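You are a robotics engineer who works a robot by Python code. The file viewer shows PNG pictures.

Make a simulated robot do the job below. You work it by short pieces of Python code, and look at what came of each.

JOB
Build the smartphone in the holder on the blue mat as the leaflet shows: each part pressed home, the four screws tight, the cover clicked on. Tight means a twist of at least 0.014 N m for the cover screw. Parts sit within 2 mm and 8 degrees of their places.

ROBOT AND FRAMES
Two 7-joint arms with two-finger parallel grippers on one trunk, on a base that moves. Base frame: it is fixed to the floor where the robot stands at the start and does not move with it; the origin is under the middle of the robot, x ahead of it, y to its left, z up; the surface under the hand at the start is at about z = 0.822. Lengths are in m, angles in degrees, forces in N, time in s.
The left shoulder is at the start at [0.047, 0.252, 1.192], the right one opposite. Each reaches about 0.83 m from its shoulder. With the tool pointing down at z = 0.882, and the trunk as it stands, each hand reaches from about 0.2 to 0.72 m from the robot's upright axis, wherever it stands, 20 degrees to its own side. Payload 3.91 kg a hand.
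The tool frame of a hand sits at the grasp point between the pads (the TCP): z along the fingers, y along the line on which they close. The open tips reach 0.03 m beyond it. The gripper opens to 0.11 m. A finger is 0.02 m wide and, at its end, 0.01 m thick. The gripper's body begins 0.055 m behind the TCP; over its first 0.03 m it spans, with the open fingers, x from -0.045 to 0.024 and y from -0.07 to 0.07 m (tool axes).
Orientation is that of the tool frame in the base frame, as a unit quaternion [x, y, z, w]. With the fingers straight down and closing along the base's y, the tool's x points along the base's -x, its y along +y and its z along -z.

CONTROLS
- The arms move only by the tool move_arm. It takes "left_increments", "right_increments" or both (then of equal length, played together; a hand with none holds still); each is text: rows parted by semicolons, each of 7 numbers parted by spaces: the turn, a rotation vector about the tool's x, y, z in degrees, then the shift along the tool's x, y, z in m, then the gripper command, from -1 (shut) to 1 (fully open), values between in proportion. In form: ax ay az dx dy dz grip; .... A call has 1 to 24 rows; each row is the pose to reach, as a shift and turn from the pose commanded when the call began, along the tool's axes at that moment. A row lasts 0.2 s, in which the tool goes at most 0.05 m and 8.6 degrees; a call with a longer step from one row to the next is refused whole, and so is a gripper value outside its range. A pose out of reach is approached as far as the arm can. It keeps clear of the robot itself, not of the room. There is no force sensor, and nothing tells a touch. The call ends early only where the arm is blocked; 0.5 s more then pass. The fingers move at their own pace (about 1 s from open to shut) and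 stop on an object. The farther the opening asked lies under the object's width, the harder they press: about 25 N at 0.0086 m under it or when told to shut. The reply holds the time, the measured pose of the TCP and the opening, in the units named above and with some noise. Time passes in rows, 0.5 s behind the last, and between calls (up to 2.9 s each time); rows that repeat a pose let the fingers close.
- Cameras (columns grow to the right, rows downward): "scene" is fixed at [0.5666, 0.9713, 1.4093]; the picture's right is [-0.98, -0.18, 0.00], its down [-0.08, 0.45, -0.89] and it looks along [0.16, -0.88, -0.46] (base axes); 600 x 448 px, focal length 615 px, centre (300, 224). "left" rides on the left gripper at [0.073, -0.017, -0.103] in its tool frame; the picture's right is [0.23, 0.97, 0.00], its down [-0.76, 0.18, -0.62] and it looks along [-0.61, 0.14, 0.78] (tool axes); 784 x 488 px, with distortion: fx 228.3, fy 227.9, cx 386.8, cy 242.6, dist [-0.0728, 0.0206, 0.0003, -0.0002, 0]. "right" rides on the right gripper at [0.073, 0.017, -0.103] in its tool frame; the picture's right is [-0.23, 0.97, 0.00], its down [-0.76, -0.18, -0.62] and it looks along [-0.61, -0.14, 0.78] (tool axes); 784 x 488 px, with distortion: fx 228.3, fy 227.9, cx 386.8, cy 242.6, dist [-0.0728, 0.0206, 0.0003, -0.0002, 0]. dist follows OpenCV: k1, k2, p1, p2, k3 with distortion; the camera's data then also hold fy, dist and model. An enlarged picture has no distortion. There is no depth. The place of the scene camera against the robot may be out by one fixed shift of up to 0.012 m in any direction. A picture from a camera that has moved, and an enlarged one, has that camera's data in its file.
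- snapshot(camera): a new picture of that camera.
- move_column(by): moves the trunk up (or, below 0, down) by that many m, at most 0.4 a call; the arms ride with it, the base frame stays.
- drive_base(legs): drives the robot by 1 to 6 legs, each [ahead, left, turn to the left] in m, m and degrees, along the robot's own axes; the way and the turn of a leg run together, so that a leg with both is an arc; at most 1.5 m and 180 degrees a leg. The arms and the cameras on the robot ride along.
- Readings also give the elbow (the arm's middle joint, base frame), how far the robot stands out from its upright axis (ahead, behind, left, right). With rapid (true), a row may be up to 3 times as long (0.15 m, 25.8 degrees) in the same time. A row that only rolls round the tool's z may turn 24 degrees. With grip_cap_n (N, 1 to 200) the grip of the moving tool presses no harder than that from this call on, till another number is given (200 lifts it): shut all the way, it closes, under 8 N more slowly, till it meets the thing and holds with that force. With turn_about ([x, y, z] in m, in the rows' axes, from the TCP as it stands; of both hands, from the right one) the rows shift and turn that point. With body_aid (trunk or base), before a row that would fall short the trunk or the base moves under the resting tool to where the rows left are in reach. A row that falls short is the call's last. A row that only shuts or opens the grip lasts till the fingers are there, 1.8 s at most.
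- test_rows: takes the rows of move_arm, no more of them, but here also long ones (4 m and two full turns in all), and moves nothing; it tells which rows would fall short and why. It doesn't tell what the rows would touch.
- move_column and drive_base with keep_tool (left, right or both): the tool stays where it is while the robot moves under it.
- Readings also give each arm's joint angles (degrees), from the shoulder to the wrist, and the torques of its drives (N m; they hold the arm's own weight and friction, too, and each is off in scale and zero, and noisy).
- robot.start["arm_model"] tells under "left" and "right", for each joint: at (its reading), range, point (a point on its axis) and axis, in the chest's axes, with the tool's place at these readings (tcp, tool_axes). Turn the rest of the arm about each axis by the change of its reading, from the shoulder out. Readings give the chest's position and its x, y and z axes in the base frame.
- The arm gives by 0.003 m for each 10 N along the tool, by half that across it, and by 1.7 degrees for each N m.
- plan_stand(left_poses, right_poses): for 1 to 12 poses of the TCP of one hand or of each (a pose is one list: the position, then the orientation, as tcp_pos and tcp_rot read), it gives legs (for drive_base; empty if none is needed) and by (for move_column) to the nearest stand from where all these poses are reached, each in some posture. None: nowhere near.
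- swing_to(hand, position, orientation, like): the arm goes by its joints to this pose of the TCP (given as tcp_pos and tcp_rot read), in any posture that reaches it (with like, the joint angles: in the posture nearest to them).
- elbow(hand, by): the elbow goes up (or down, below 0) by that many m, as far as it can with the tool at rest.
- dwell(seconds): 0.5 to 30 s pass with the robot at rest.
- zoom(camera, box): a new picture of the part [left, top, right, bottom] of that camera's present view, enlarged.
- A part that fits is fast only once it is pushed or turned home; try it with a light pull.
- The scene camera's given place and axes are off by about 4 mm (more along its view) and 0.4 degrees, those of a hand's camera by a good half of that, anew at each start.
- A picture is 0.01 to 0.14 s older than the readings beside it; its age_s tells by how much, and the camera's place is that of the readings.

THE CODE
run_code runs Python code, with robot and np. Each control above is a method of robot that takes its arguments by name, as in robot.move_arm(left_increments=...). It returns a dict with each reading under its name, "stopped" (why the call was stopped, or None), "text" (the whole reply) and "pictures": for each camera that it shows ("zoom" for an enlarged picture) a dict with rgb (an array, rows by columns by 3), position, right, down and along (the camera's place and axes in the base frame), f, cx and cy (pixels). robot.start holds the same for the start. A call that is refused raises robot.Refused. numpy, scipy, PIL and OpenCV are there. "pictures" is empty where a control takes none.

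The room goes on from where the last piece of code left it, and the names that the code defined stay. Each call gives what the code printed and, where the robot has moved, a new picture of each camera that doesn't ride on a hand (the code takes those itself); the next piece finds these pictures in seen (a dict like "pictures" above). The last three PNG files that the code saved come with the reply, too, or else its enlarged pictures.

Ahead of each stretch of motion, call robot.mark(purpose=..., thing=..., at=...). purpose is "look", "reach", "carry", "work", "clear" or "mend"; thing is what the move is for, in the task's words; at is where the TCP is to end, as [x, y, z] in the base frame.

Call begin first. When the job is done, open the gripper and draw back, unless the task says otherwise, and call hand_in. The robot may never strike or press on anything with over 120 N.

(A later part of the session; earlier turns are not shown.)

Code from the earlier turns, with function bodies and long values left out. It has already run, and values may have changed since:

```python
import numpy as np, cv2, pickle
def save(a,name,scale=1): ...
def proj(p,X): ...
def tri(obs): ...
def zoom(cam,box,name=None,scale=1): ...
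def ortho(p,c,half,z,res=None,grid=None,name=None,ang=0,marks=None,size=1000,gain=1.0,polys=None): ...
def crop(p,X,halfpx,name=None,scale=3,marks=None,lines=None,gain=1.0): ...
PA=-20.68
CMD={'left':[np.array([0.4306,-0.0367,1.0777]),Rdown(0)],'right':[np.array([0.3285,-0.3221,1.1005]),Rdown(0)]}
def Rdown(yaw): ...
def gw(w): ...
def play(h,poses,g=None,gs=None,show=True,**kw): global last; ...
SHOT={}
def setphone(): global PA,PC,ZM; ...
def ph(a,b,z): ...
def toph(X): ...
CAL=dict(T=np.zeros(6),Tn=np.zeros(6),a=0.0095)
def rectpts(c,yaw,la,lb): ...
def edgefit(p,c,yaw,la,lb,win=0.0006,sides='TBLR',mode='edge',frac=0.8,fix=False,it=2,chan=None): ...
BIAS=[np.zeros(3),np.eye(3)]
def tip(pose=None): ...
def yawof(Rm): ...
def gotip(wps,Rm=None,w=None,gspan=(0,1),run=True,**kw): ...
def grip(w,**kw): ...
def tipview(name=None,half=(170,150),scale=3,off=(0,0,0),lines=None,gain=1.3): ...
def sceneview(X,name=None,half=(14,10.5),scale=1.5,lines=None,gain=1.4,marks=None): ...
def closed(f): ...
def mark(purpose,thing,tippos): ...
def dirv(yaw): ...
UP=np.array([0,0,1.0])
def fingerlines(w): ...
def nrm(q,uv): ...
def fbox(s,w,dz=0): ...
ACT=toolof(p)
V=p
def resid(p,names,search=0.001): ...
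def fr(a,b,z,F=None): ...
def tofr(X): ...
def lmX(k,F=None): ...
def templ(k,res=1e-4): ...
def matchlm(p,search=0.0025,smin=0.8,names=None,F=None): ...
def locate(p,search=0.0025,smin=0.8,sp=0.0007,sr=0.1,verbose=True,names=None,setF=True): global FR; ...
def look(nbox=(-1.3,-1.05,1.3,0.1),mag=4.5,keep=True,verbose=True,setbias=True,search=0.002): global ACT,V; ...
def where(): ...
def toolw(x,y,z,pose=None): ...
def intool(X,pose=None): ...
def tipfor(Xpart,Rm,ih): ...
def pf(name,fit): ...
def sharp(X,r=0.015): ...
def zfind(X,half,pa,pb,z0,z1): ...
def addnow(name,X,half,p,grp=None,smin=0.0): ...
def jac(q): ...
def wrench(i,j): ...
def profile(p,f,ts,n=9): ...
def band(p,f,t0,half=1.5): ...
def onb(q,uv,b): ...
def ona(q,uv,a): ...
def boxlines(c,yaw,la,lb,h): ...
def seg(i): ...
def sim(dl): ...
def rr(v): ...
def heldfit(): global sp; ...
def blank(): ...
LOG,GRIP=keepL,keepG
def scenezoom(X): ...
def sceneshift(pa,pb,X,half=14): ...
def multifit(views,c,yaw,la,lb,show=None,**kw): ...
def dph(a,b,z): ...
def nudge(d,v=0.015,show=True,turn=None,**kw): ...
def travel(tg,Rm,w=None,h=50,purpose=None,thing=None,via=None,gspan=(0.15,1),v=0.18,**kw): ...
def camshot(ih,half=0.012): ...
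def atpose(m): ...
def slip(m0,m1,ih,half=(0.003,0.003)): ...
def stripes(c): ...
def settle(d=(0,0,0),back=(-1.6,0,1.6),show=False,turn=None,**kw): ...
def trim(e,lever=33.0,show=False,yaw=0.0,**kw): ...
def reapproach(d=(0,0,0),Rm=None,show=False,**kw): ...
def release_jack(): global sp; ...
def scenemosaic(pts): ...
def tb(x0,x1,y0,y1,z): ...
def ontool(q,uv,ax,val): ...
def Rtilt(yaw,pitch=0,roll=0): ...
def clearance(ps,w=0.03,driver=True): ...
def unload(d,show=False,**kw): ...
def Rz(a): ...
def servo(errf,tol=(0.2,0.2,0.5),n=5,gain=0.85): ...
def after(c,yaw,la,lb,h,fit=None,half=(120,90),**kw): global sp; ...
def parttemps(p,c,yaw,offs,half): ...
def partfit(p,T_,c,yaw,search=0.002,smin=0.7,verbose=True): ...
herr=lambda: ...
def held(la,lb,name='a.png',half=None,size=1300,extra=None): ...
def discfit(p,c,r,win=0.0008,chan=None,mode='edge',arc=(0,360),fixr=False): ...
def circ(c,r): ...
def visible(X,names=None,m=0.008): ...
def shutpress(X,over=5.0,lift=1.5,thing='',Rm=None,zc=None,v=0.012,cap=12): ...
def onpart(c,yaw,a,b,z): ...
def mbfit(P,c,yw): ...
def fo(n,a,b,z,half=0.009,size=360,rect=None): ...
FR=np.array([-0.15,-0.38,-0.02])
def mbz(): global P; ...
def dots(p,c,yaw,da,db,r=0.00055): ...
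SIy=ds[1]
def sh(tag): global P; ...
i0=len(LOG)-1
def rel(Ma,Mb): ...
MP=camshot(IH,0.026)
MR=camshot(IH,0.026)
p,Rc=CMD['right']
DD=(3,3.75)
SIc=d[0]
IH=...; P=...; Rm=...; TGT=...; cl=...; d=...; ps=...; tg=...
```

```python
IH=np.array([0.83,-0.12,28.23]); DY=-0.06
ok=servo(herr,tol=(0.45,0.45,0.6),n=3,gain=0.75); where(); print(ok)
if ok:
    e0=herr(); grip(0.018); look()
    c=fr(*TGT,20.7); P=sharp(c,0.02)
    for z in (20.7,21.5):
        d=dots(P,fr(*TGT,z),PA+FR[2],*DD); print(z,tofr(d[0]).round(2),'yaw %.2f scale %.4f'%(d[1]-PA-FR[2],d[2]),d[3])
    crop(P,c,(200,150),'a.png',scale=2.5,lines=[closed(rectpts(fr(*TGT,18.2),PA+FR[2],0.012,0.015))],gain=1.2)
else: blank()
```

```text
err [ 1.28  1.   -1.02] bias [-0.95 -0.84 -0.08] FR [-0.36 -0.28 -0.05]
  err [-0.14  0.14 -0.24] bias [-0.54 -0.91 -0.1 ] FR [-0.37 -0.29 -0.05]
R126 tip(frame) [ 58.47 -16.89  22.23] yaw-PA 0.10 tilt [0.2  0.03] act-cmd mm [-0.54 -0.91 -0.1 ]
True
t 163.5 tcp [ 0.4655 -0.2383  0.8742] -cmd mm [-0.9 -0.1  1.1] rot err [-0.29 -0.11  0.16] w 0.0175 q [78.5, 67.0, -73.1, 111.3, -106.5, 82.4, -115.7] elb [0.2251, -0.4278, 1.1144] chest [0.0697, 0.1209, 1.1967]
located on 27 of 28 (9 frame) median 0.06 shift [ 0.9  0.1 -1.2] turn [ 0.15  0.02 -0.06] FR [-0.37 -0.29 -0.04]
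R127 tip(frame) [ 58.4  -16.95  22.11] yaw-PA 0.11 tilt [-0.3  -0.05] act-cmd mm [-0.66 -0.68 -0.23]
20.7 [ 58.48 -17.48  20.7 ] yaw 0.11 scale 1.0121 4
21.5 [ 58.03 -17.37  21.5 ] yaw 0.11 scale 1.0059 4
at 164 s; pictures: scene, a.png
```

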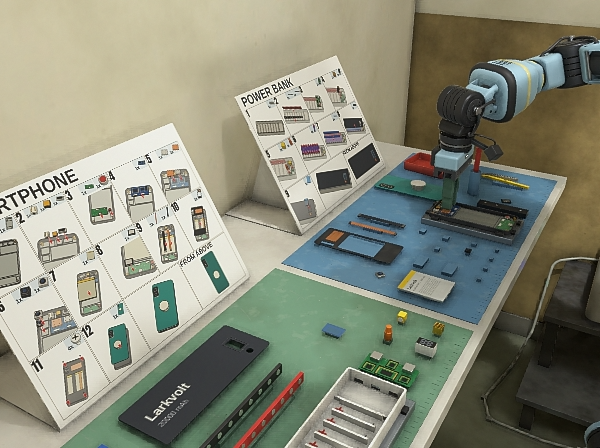

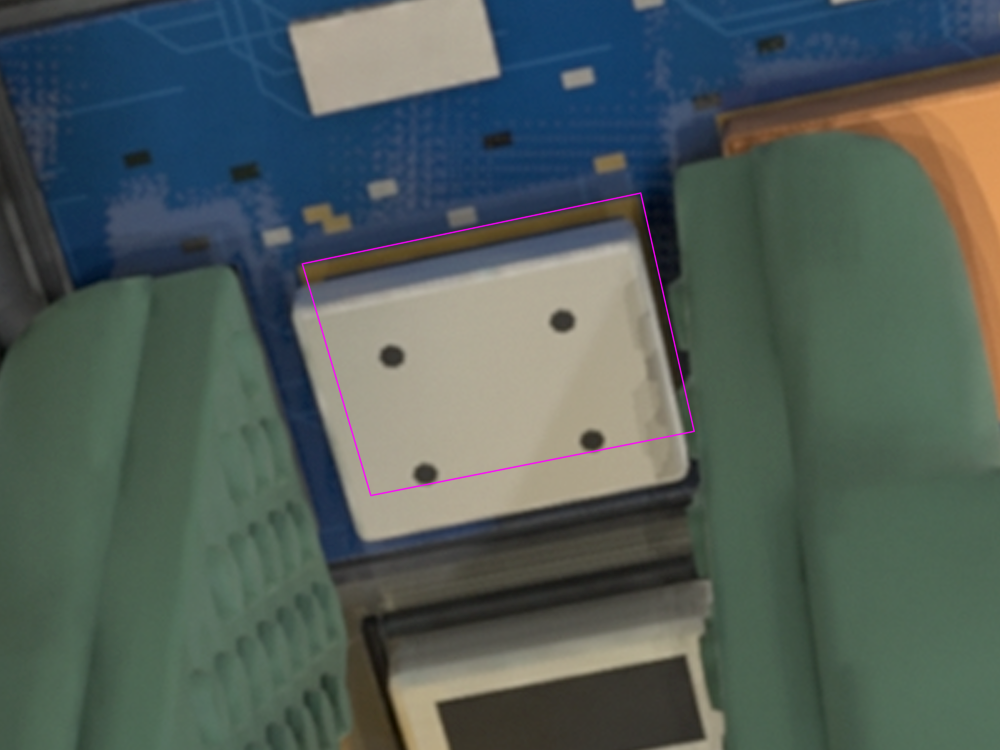

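```python
i0=len(LOG)-1
shutpress(fr(57.0,-15.6,20.7),over=5,zc=24.6,thing='silver shield'); print(wrench(i0,len(LOG)-1))
Xs=np.array([0.592,0.028,ZM+0.0045]); Xb=ph(-30,125,11.5)
print(visible(Xs,m=0.012),visible(Xb,m=0.012)[:12])
ims=[ortho(SHOT[n]['p'],Xs,0.016,Xs[2],size=400,ang=PA,gain=1.3) for n in visible(Xs,m=0.012)[:4]]
ims2=[ortho(SHOT[n]['p'],Xb,0.016,Xb[2],size=400,ang=PA,gain=1.6) for n in ['R0','R1','R2','R66']]
while len(ims)<4: ims.append(ims[0]*0)
save(np.vstack([np.hstack(ims),np.hstack(ims2)]),'a.png')
z=zoom('scene',[0,275,100,350]); save(cv2.resize(z['rgb'],None,fx=2,fy=2,interpolation=cv2.INTER_CUBIC),'b.png')
```

```text
t 164.9 tcp [ 0.4657 -0.2369  0.8727] -cmd mm [ 0.2 -0.4  6. ] rot err [-0.31 -0.22  0.05] w 0.0142 q [78.2, 66.7, -73.0, 111.2, -106.8, 82.3, -115.5] elb [0.2255, -0.426, 1.1113] chest [0.0689, 0.1207, 1.1968]
located on 27 of 28 (9 frame) median 0.05 shift [-0.4  0.8 -0. ] turn [ 0.08  0.06 -0.03] FR [-0.33  0.21  0.15]
R128 tip(frame) [ 57.51 -16.08  21.36] yaw-PA 0.05 tilt [-0.31 -0.17] act-cmd mm [-0.09 -0.7   5.43]
[  1.8761   3.95   -15.2945]
['S0', 'R0', 'L0', 'R1', 'R2'] ['S0', 'R0', 'L0', 'R1', 'R2', 'R3', 'R4', 'R5', 'R59', 'R60', 'R61', 'R62']
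at 165 s; pictures: scene, a.png, b.png
```

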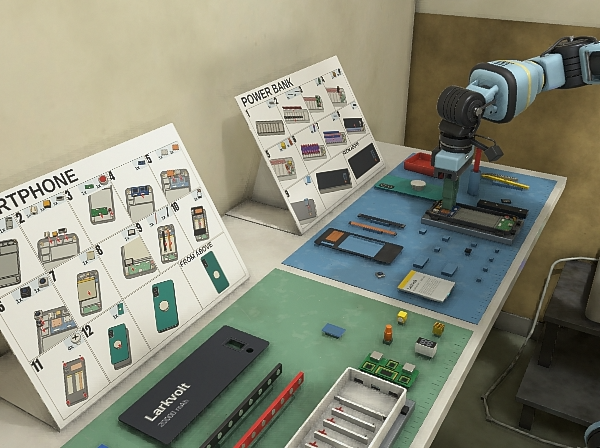

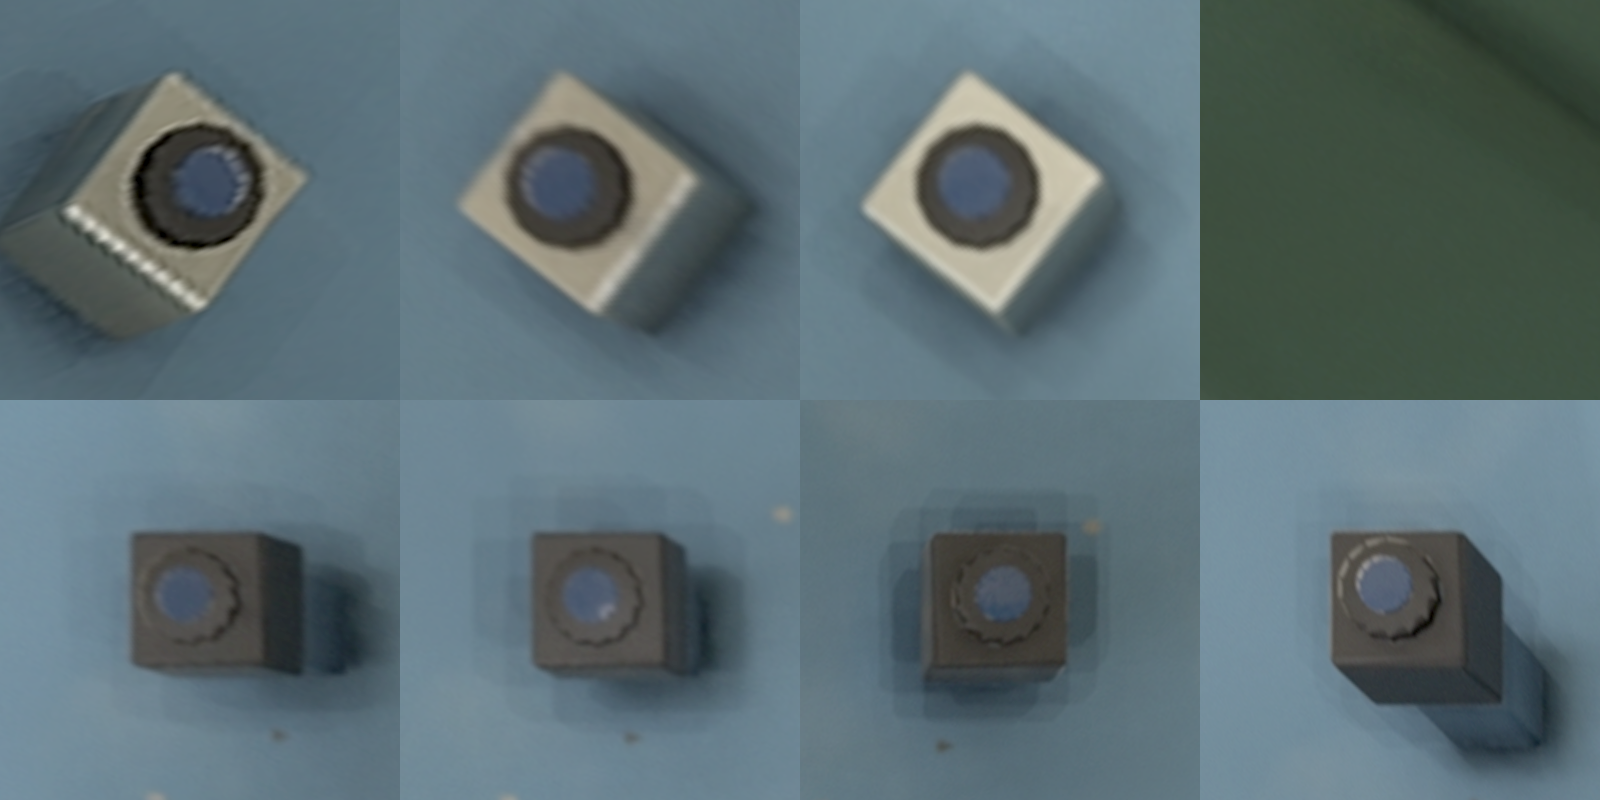

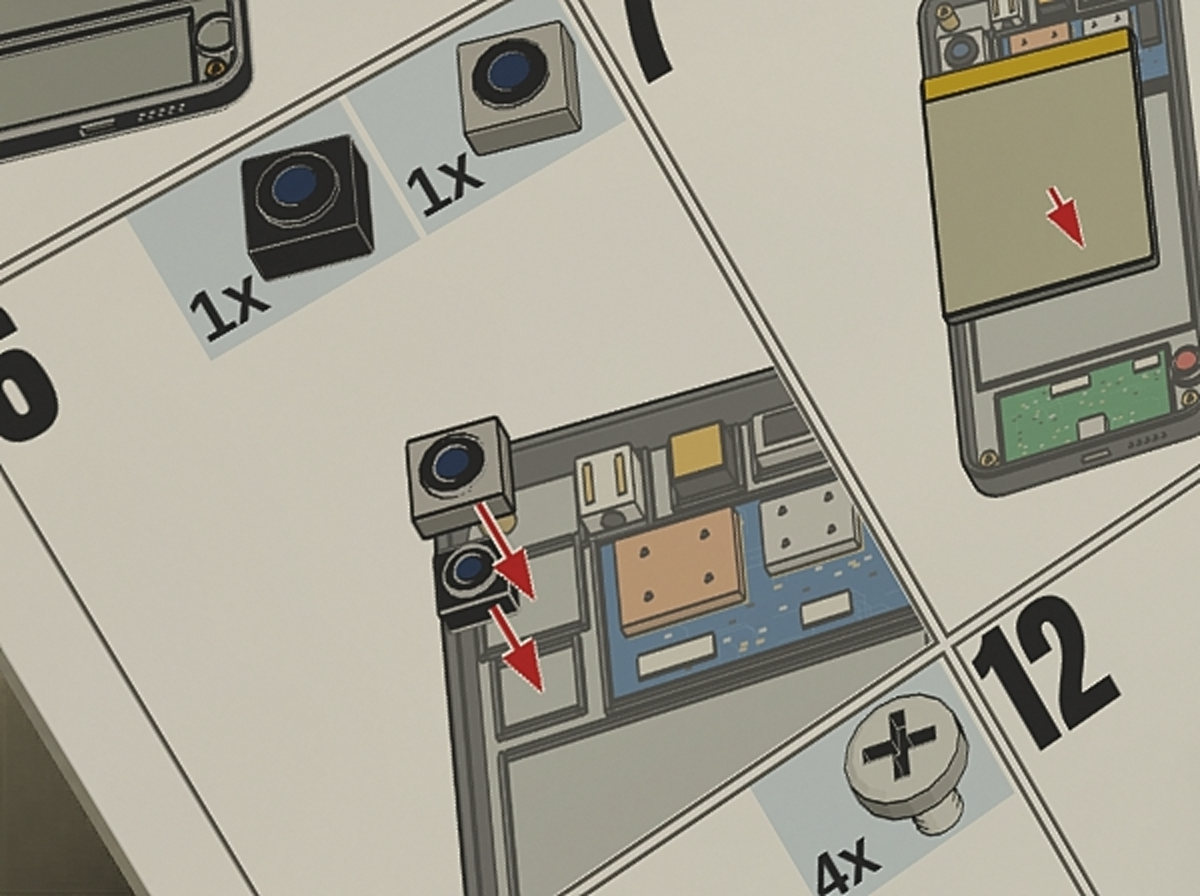

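```python
print([ (round(p[2],4)) for p,_ in LOG[-1]['rows']], last['text'][:600])
c=fr(*TGT,21.5); P=sharp(c,0.02)
for z in (20.7,21.5,22.2):
    try:
        d=dots(P,fr(TGT[0],TGT[1],z),PA+FR[2],*DD); print(z,tofr(d[0]).round(2),'yaw %.2f scale %.4f'%(d[1]-PA-FR[2],d[2]),d[3])
    except Exception as e: print(e)
crop(P,c,(200,150),'a.png',scale=2.5,lines=[closed(rectpts(fr(*TGT,18.2),PA+FR[2],0.012,0.015))],gain=1.2);
```

```text
[np.float64(0.8751), np.float64(0.8756), np.float64(0.8734), np.float64(0.8712), np.float64(0.8689), np.float64(0.8667)] clock: 164.9
left_tcp_pos: [0.3286, 0.511, 1.0577]
left_tcp_rot: [-0.13, 0.992, 0.0, -0.002]
left_width: 0.11
left_joint angles: [124.1, 93.1, -89.7, 138.3, -80.2, 99.7, -119.2]
left_joint torques: [4.97, -3.23, 7.39, -0.27, -0.16, 0.08, 0.0]
left_elbow: [0.1006, 0.7068, 1.1931]
right_tcp_pos: [0.4657, -0.2369, 0.8727]
right_tcp_rot: [0.18, 0.984, -0.003, 0.002]
right_width: 0.0142
right_joint angles: [78.2, 66.7, -73.0, 111.2, -106.8, 82.3, -115.5]
right_joint torques: [6.43, 2.68, 4.49, 1.28, 0.21, -0.78, 0.12]
right_elbow: [0.2255, -0.426, 1.1113]
right joints allow a turn about the tool's 
20.7 [ 57.8  -16.36  20.7 ] yaw -0.14 scale 1.0086 4
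21.5 [ 57.35 -16.25  21.5 ] yaw -0.14 scale 1.0025 4
22.2 [ 56.95 -16.16  22.2 ] yaw -0.14 scale 0.9971 4
at 165 s; pictures: a.png
```

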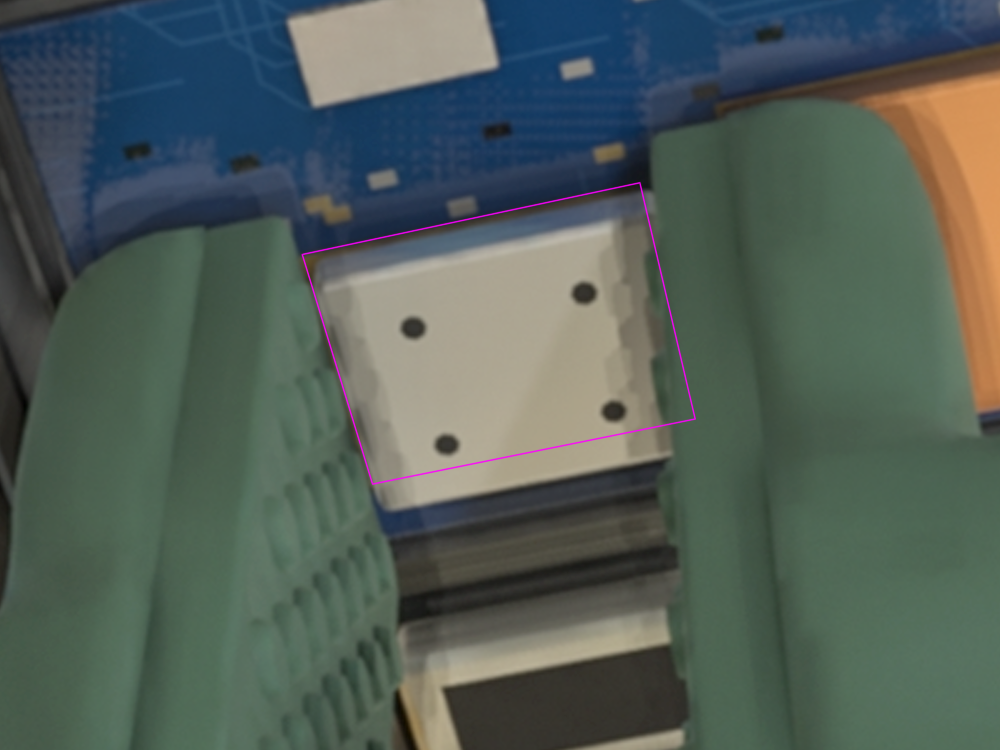

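```python
mark('mend','silver shield',fr(57.0,-15.6,20.7))
p,Rc=CMD['right']
play('right',[(p+UP*0.003,Rc),(p+UP*0.0052,Rc),(p+UP*0.0054,Rc),(p+UP*0.0056,Rc),(p+UP*0.0072,Rc),(p+UP*0.009,Rc)],gs=[-1,-1,gw(0.0178),gw(0.0178),gw(0.0178),gw(0.0178)])
look(); c=fr(*TGT,21.5); P=sharp(c,0.02)
for z in (20.7,21.5,22.2):
    d=dots(P,fr(TGT[0],TGT[1],z),PA+FR[2],*DD); print(z,tofr(d[0]).round(2),'yaw %.2f scale %.4f'%(d[1]-PA-FR[2],d[2]),d[3])
def shutpress(X,over=5.0,lift=1.5,thing='',Rm=None,zc=None,v=0.012,cap=12):
    "shuts the fingers on the way, and presses at X (world, the part's top) by 'over' mm"
    mark('work',thing,X)
    t0=CMD['right'][0]+BIAS[0]+CMD['right'][1][:,2]*0.03
    zc=max(t0[2]+lift/1000,X[2]+0.003) if zc is None else max(ZM+zc/1000,t0[2]+1e-5)
    Rm=BIAS[1]@CMD['right'][1] if Rm is None else Rm
    ps,gs=gotip([np.r_[t0[:2],zc],np.r_[X[:2],zc]],Rm,v=0.04,acc=0.1,run=False,rad=0.003)
    z0=[p[2] for p,_ in ps]
    gs=[-1.0 if p[2]>max(z0)-0.0004 else GRIP['right'] for p,_ in ps]; gs[-1]=-1.0
    r=play('right',ps,gs=gs,grip_cap_n=cap,show=False)
    if r['right_width']>0.002: r=grip(None,show=False)
    if r['right_width']>0.002: print('fingers not shut',r['right_width']); look(); return
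    pe,Re=ps[-1]; d=zc-X[2]+over/1000; n=max(3,int(np.ceil(d/(v*0.2))))
    play('right',[(pe-UP*d*k/n,Re) for k in range(1,n+1)]); look(setbias=False)
i0=len(LOG)-1
shutpress(fr(57.0,-15.6,20.7),over=5,zc=24.4,thing='silver shield'); print(wrench(i0,len(LOG)-1))
tipview('a.png',scale=2.5);
```

```text
t 166.3 tcp [ 0.4658 -0.2359  0.8756] -cmd mm [ 0.3  0.6 -0.1] rot err [-0.18 -0.13  0.16] w 0.0185 q [78.4, 66.8, -72.8, 111.6, -106.5, 82.7, -115.3] elb [0.23, -0.4249, 1.1132] chest [0.0705, 0.1197, 1.1964]
located on 25 of 26 (9 frame) median 0.06 shift [-0.2 -0.3  0.4] turn [ 0.01  0.02 -0.05] FR [-0.19 -0.32 -0.03]
R129 tip(frame) [ 57.34 -14.71  23.71] yaw-PA 0.06 tilt [-0.26 -0.07] act-cmd mm [ 0.12 -0.07 -1.22]
20.7 [ 58.43 -16.79  20.7 ] yaw 0.09 scale 1.0117 4
21.5 [ 57.98 -16.68  21.5 ] yaw 0.09 scale 1.0056 4
22.2 [ 57.59 -16.58  22.2 ] yaw 0.09 scale 1.0003 4
t 168.8 tcp [ 0.4651 -0.2374  0.8738] -cmd mm [ 0.2 -0.2  6.1] rot err [-0.2  -0.24  0.16] w 0.0003 q [78.0, 66.9, -72.8, 111.4, -106.9, 82.3, -115.5] elb [0.226, -0.4263, 1.1124] chest [0.0704, 0.1213, 1.1981]
located on 26 of 27 (9 frame) median 0.05 shift [ 0.1 -0.  -0.5] turn [ 0.06 -0.01 -0.02] FR [-0.3   0.02  0.09]
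R130 tip(frame) [ 57.02 -16.37  21.47] yaw-PA 0.05 tilt [-0.34 -0.19] act-cmd mm [-0.09 -0.3   4.55]
[  4.5403   2.1785 -15.512 ]
at 169 s; pictures: scene, a.png
```

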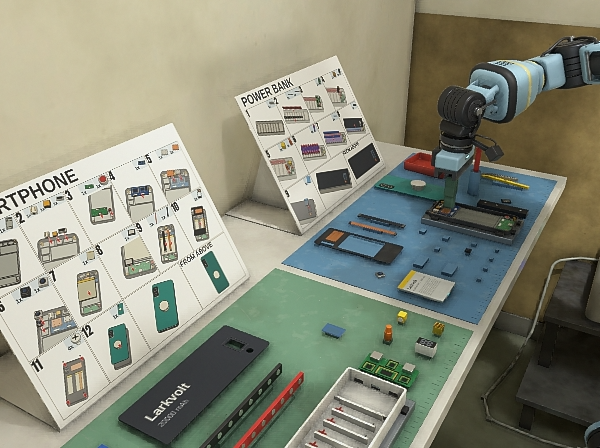

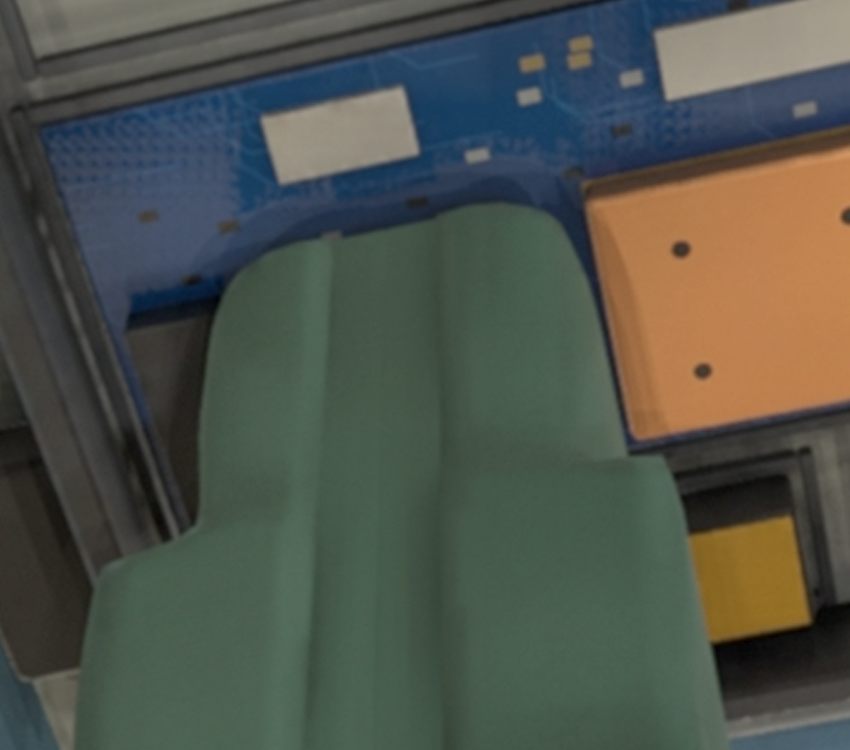

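```python
yw=PA+FR[2]
sceneview(fr(55,-12,19),'a.png',half=(9,6),scale=3.2,lines=boxlines(fr(57.5,-16.87,20.7),yw,0.012,0.015,0.0025)+[closed(rectpts(fr(56.5,4.13,20.7),yw,0.016,0.019))])
sceneview(fr(55,-12,19),'b.png',half=(9,6),scale=3.2);
```

```text
at 169 s; pictures: a.png, b.png
```

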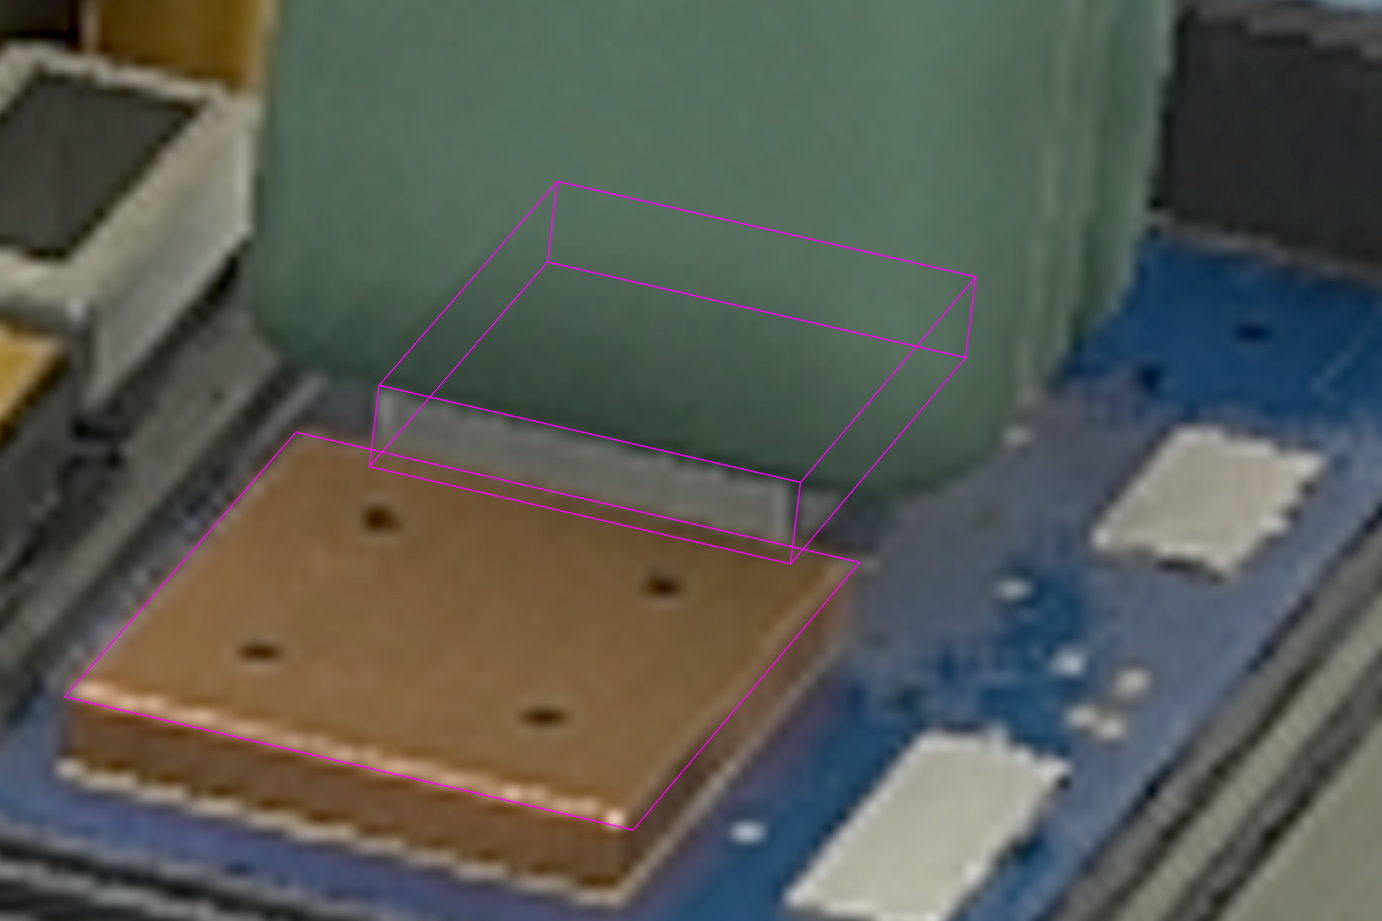

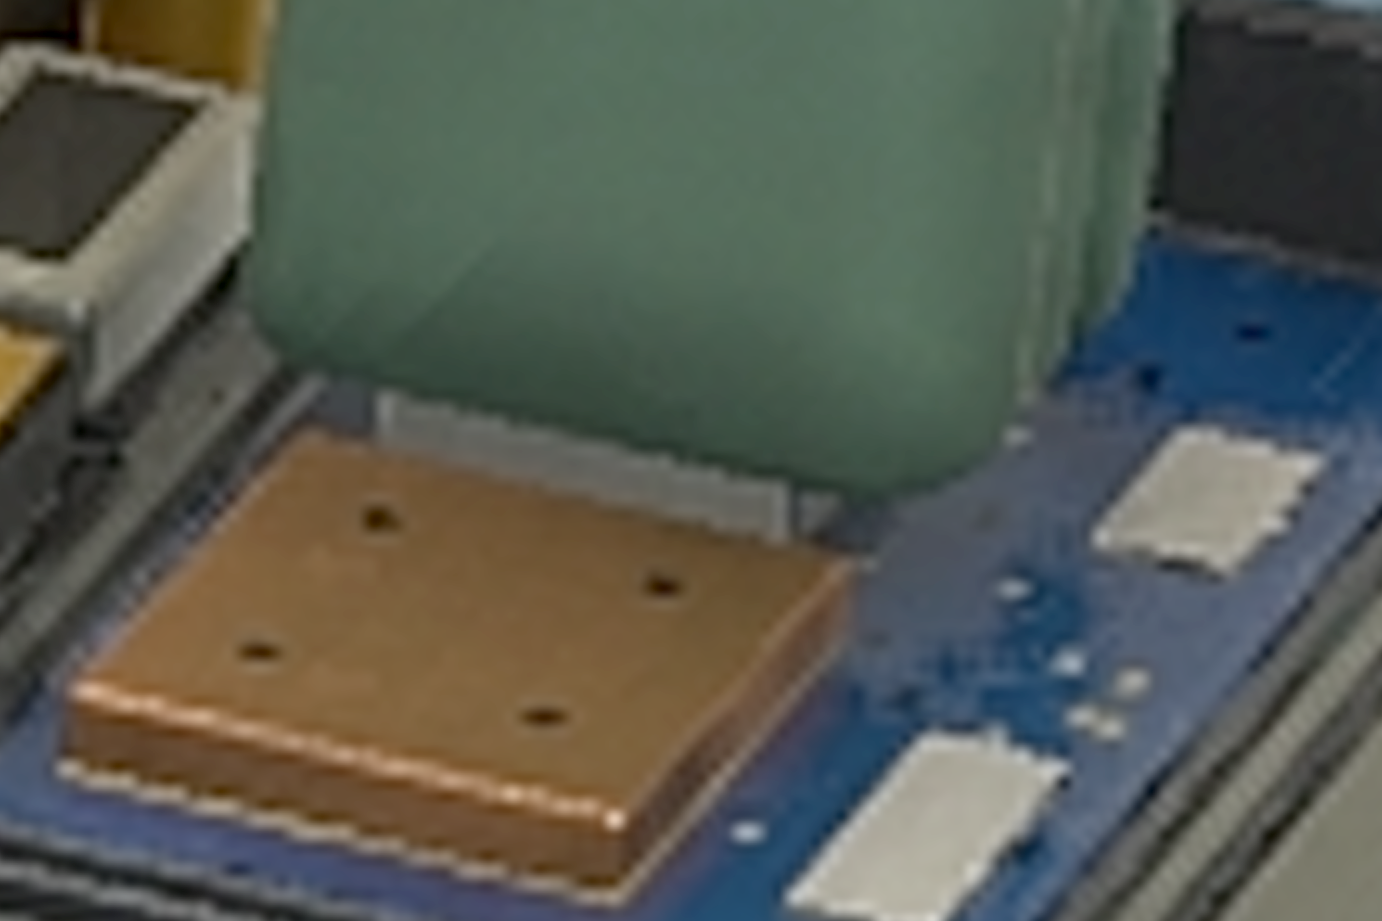

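```python
p,Rc=CMD['right']; s=dph(0,2.6,0)
play('right',[(p+UP*0.003,Rc),(p+UP*0.0058,Rc),(p+UP*0.0062+s*0.6,Rc),(p+UP*0.005+s,Rc),(p+UP*0.002+s,Rc),(p-UP*0.0005+s,Rc)]); look(setbias=False)
CS=multifit(['R0','L0','R2'],np.array([0.592,0.028,ZM+0.0045])+dph(0.6,1.3,0),PA+53,0.014,0.014,win=0.0009,show='a.png')
CB=multifit(['R0','R1','R2','R66','R59'],ph(-30,125.1,11.5),PA,0.0108,0.0108,win=0.0007,show='b.png')
for nm,c0,r in (('S',CS[0]+UP*0.001,0.003),('B',CB[0]+UP*0.001,0.0023)):
    ob=[]
    for n in (['R0','L0','R2'] if nm=='S' else ['R0','R1','R2','R66','R59']):
        p_=SHOT[n]['p']; f=discfit(p_,c0,r,chan=[-1,0,1],win=0.0009); ob.append((p_,proj(p_,f[0])))
    X,e=tri(ob); print(nm,'lens',toph(X).round(2),round(f[1]*1e3,2),(np.array(e)*1e3).round(2))
```

```text
t 170.3 tcp [ 0.4667 -0.2344  0.8724] -cmd mm [0.9 0.4 5.2] rot err [-0.2  -0.24  0.16] w 0.0003 q [79.6, 66.5, -74.8, 111.1, -106.6, 81.8, -115.1] elb [0.2291, -0.423, 1.1145] chest [0.07, 0.1214, 1.1986]
located on 25 of 25 (9 frame) median 0.06 shift [-0.2 -0.3 -0.6] turn [ 0.02  0.06 -0.03] FR [-0.17  0.17  0.13]
R131 tip(frame) [ 57.48 -13.75  21.43] yaw-PA 0.04 tilt [-0.34 -0.22] act-cmd mm [ 0.52 -0.3   5.01]
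ph [ 82.17 278.7    4.66] yaw-PA [52.35 52.42 52.52] size 13.82 x 13.93 miss [0.04 0.07 0.07]
ph [-29.99 125.23  11.69] yaw-PA [0.92 1.19 0.54 0.78 0.76] size 10.75 x 10.31 miss [0.03 0.18 0.1  0.04 0.03]
S lens [ 82.15 278.66   6.  ] 2.78 [0.05 0.09 0.1 ]
B lens [-29.93 125.11  12.95] 2.1 [0.08 0.05 0.04 0.03 0.03]
at 170 s; pictures: scene, a.png, b.png
```

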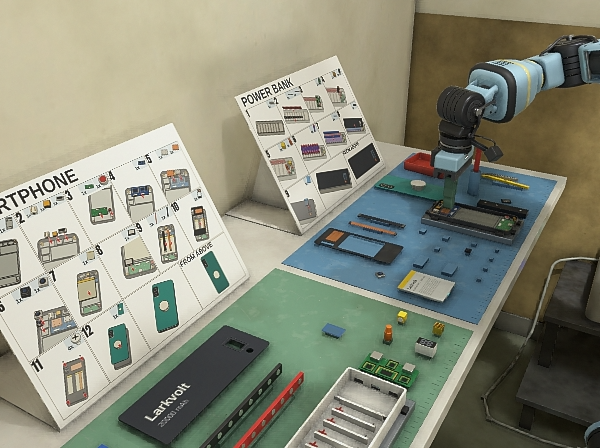

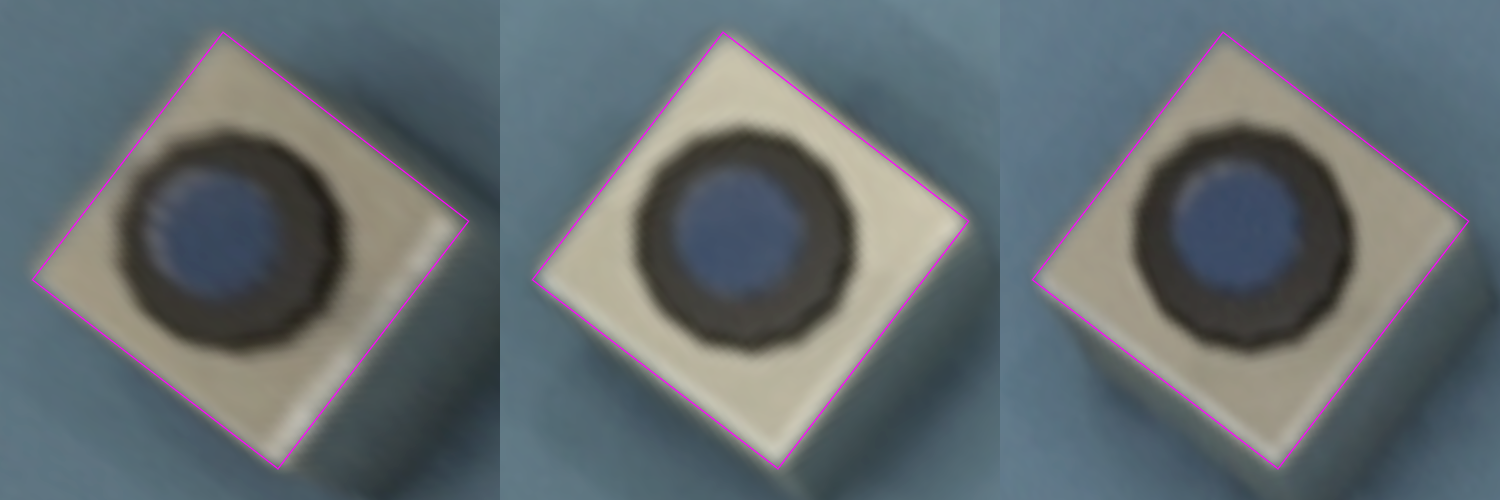

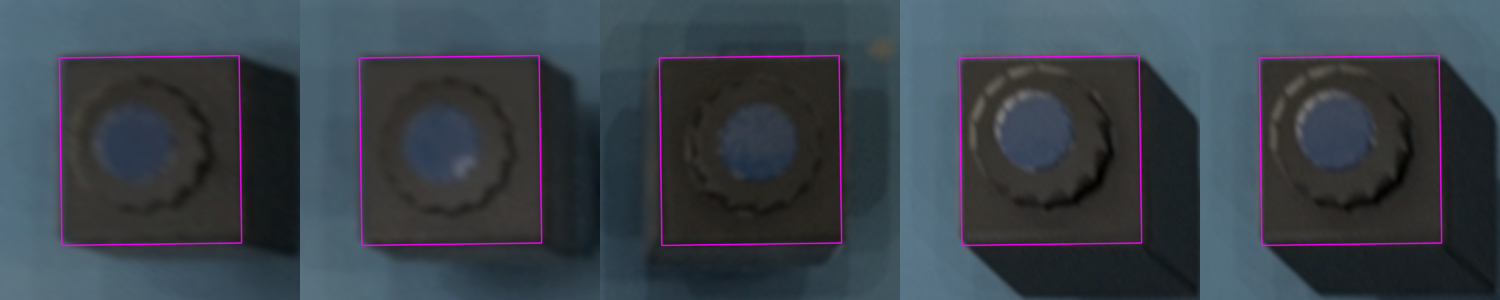

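```python
print(CAL['a'])
CBc=ph(-29.95,125.12,11.6); CBy=PA+0.8
Rm=Rdown(CBy-90); BIAS[0]=np.array([0.0003,0.0005,-0.0003])
tg=tipfor(CBc,Rm,[2.6,0,28.4]); mark('reach','black camera',tg)
unload(0.005)
travel(tg+UP*0.006,Rm,w=0.020,h=42,gspan=(0.3,1)); look()
P=sharp(CBc,0.016); f=discfit(P,CBc+UP*0.00135,0.0021,chan=[-1,0,1],win=0.0007); print(toph(f[0]).round(2),f[1:],intool(f[0]).round(2))
g=edgefit(P,CBc,CBy,0.0108,0.0108,win=0.0005,sides='TBR'); print(toph(g[0]).round(2),g[1]-PA,g[2:])
crop(P,CBc,(150,110),'b.png',scale=3,lines=boxlines(CBc,CBy,0.011,0.011,0.0046),gain=1.4)
yw=PA
sceneview(fr(55,-8,19),'a.png',half=(11,7),scale=2.6,lines=[closed(rectpts(fr(57.5,-16.87,20.7,np.array([-0.25,-0.3,0])),yw,0.012,0.015)),closed(rectpts(fr(56.5,4.13,20.7,np.array([-0.25,-0.3,0])),yw,0.016,0.019))]);
```

```text
0.009541173166571968
t 175.0 tcp [ 0.4333 -0.0785  0.868 ] -cmd mm [ 0.6 -0.8  0.9] rot err [-0.07  0.1  -0.07] w 0.0202 q [74.2, 46.6, -71.6, 119.6, -115.5, 93.7, -1.7] elb [0.2944, -0.3543, 1.0494] chest [0.0702, 0.1203, 1.1985]
located on 28 of 28 (0 frame) median 0.03 shift [ 1.2 -0.1 -1.2] turn [ 0.14 -0.05  0.04] FR [-0.17  0.17  0.13]
R132 tip(frame) [-28.52 122.23  16.05] yaw-PA -89.41 tilt [0.05 0.23] act-cmd mm [ 1.23 -0.03 -0.25]
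[-29.93 125.04  12.95] (np.float64(0.002151279145380528), np.float64(0.019569341432447516)) [ 2.72 -0.92 33.1 ]
[-29.67 125.2   11.6 ] 0.289030899154465 (np.float64(0.011190345392753973), np.float64(0.010793603180942472), np.float64(0.016600775577408144))
at 175 s; pictures: scene, b.png, a.png
```

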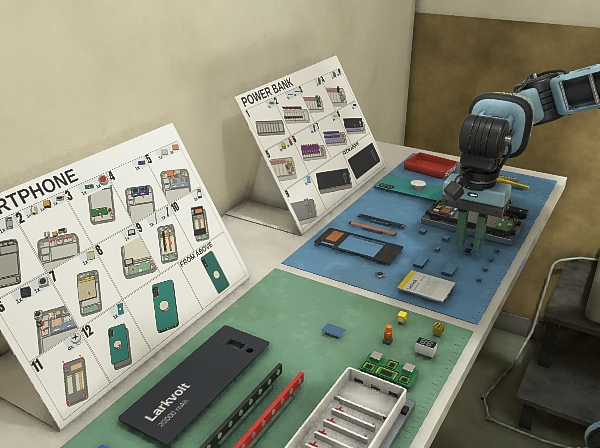

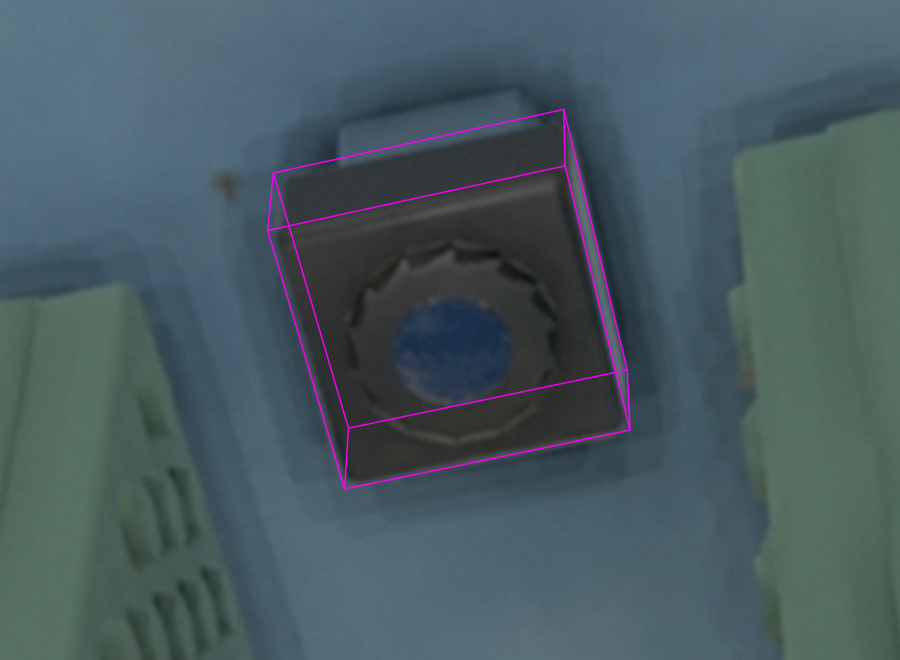

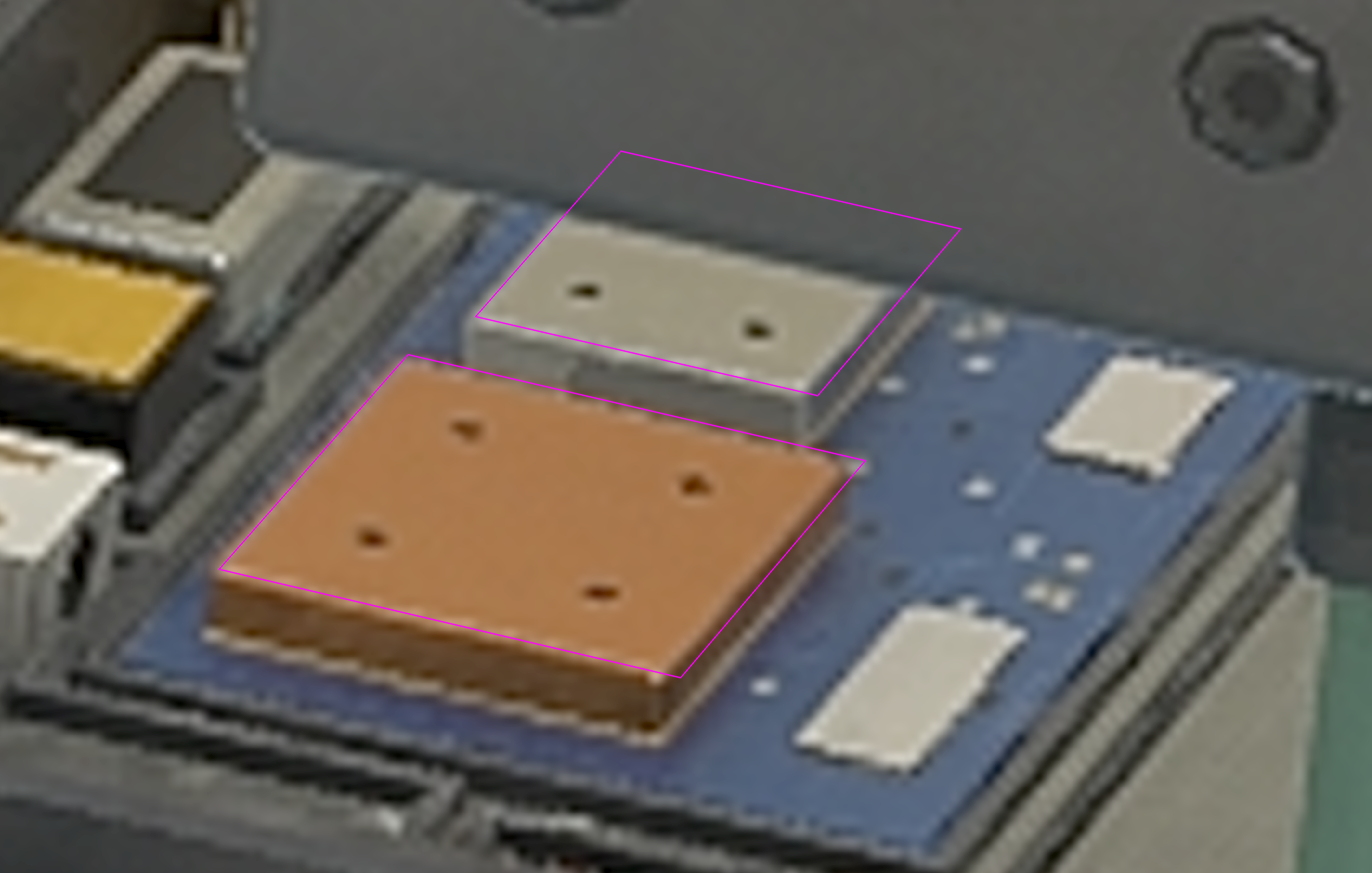

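```python
def lensfit(c,r,h=1.35,**kw):
    global P
    P=sharp(c,0.02); f=discfit(P,c+UP*h/1000,r,chan=[-1,0,1],win=0.0008,**kw); return f[0]-UP*h/1000,f[1],f[2]
CBc=f[0]-UP*0.00135; Rm=Rdown(PA+0.6-90)
gotip([tipfor(CBc,Rm,[2.8,0,28.1])],Rm,v=0.03,acc=0.08); look(); print(intool(CBc).round(2))
if intool(CBc)[2]<28.6:
    grip(None,grip_cap_n=6); look()
    q=intool(CBc); c=toolw(q[0],0,q[2]); f=lensfit(c,0.00215); IH=intool(f[0]); DY=90; print(IH.round(2),f[1:]); M0=camshot(IH)
    TGT=(45.55,27.6); ZT=24.6
    Rm=Rdown(PA-DY); BIAS[0]=np.array([0.0006,0.0,-0.0004]); FR=np.array([-0.2,-0.3,0.0])
    mark('carry','black camera',tipfor(fr(*TGT,21.7),Rm,IH))
    travel(tipfor(fr(TGT[0],TGT[1]-0.4,ZT+1),Rm,IH),Rm,h=42); look()
    f=lensfit(toolw(*IH),0.00215); print(intool(f[0]).round(2),f[1:],herr().round(2))
    crop(P,toolw(*IH),(200,150),'a.png',scale=2.5,lines=[closed(rectpts(fr(*TGT,18.1),PA+FR[2],0.0116,0.0116)),closed(rectpts(toolw(*IH),yawof(ACT[1]),0.0108,0.0108))],gain=1.4)
```

```text
t 176.0 tcp [ 0.4303 -0.0778  0.8616] -cmd mm [-1.3 -0.4  0.9] rot err [ 0.05 -0.18 -0.08] w 0.0202 q [73.4, 46.8, -72.1, 119.9, -116.8, 92.8, -1.5] elb [0.2909, -0.3538, 1.0449] chest [0.0701, 0.1202, 1.1985]
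located on 26 of 27 (0 frame) median 0.03 shift [ 0.1  0.5 -0. ] turn [-0.   -0.01 -0.01] FR [-0.17  0.17  0.13]
R133 tip(frame) [-30.48 121.78   9.72] yaw-PA -89.41 tilt [ 0.18 -0.27] act-cmd mm [-0.   -0.09 -0.23]
[ 3.15  1.04 28.14]
t 177.1 tcp [ 0.4303 -0.0778  0.8615] -cmd mm [-1.3 -0.4  0.8] rot err [ 0.05 -0.18 -0.08] w 0.0105 q [73.4, 46.8, -72.1, 119.9, -116.8, 92.8, -1.5] elb [0.2909, -0.3538, 1.0449] chest [0.0701, 0.1202, 1.1985]
located on 27 of 27 (0 frame) median 0.03 shift [ 0.3  0.5 -0.3] turn [-0.03  0.01 -0.02] FR [-0.17  0.17  0.13]
R134 tip(frame) [-30.38 121.74   9.3 ] yaw-PA -89.42 tilt [ 0.16 -0.25] act-cmd mm [ 0.1  -0.16 -0.66]
[ 2.41 -0.12 27.71] (np.float64(0.0021439169026293095), np.float64(0.017041045642473933))
t 179.2 tcp [ 0.4668 -0.195   0.8743] -cmd mm [-1.4  0.6 -0.2] rot err [0.14 0.08 0.16] w 0.0104 q [73.4, 60.6, -66.7, 112.7, -109.8, 87.5, -20.6] elb [0.2457, -0.4039, 1.0866] chest [0.0702, 0.1202, 1.1985]
located on 20 of 23 (3 frame) median 0.05 shift [-0.2  0.4 -0.4] turn [ 0.02 -0.02 -0.04] FR [-0.37 -0.25  0.04]
R135 tip(frame) [44.86 25.01 21.89] yaw-PA -89.85 tilt [0.15 0.09] act-cmd mm [-0.18  0.55 -1.82]
[ 2.44 -0.12 27.71] (np.float64(0.0021366442421448745), np.float64(0.02008926119145566)) [0.81 0.19 0.41]
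at 179 s; pictures: scene, a.png
```

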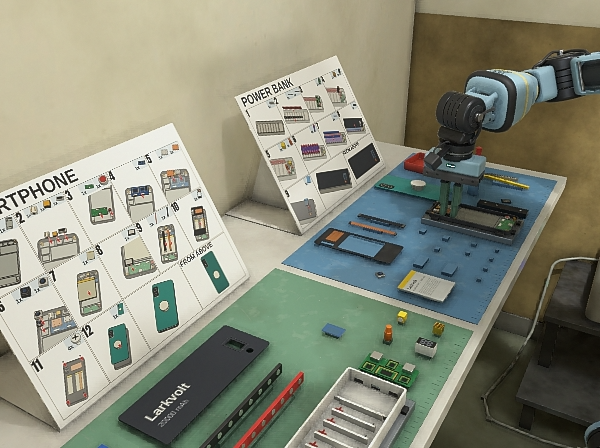

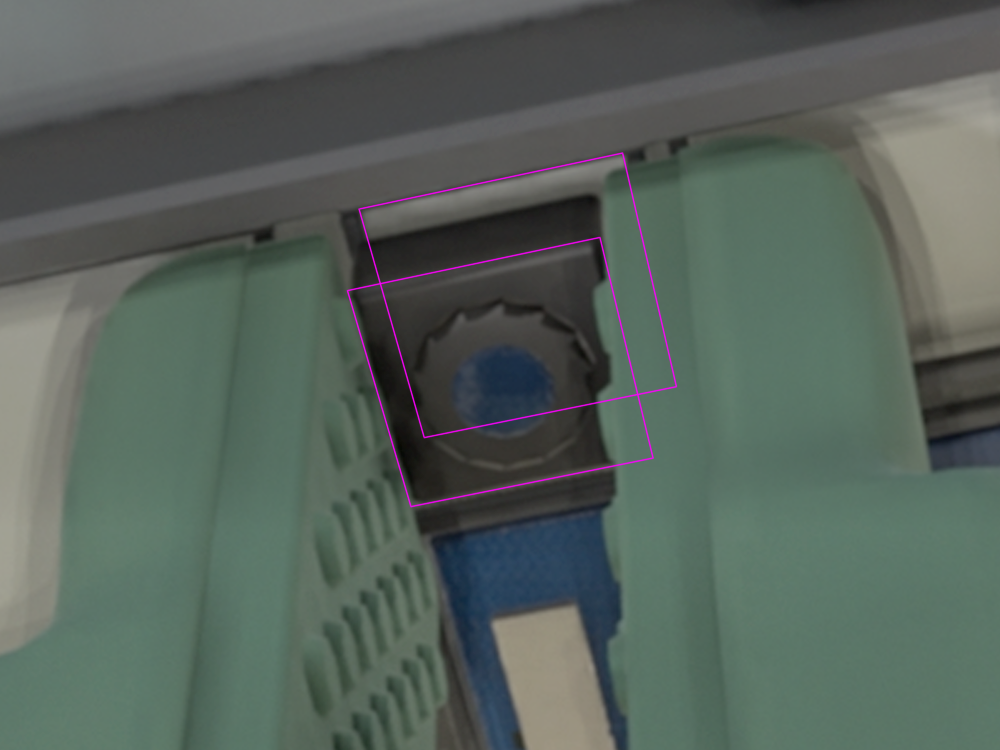

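```python
ZT=23.5
ok=servo(herr,tol=(0.35,0.35,0.6),n=3,gain=0.8); where()
e=herr(); i0=len(LOG)-1
nudge(dph(e[0]*0.5,e[1]*0.5,e[2]-2.4),v=0.008); look(setbias=False); ZT=21.7; print(herr().round(2),wrench(i0,len(LOG)-1))
f=lensfit(toolw(*IH),0.00215); print(intool(f[0]).round(2))
crop(P,toolw(*IH),(200,150),'a.png',scale=2.5,lines=[closed(rectpts(fr(*TGT,18.1),PA+FR[2],0.0116,0.0116))],gain=1.4);
```

```text
err [ 0.81  0.19 -0.69] bias [-0.18  0.55 -1.82] FR [-0.37 -0.25  0.04]
  err [ 0.24  0.88 -1.07] bias [-0.55 -0.21 -0.88] FR [-0.39 -0.34 -0.02]
  err [-0.79 -0.15 -0.06] bias [ 0.95 -0.53 -1.04] FR [ 0.21 -0.31 -0.17]
  err [ 0.58 -0.17 -1.05] bias [ 0.38  0.16 -0.05] FR [ 0.25 -0.03 -0.03]
R138 tip(frame) [45.1  25.37 22.25] yaw-PA -89.83 tilt [0.13 0.09] act-cmd mm [ 0.38  0.16 -0.05]
t 182.3 tcp [ 0.4696 -0.1958  0.8695] -cmd mm [ 0.7 -0.6 -0.2] rot err [0.14 0.08 0.16] w 0.0104 q [73.2, 60.2, -66.8, 112.0, -110.0, 87.3, -20.9] elb [0.2443, -0.4064, 1.0858] chest [0.0697, 0.1203, 1.1986]
located on 15 of 20 (3 frame) median 0.05 shift [-0.8  0.1 -0.4] turn [ 0.04 -0.04 -0.11] FR [ 0.28  0.3  -0.  ]
R139 tip(frame) [45.65 25.07 19.4 ] yaw-PA -89.89 tilt [0.14 0.12] act-cmd mm [0.71 0.18 0.54]
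[0.02 0.13 0.01] [ 3.5768  0.6366 -3.7783]
[ 2.46 -0.12 27.71]
at 182 s; pictures: scene, a.png
```

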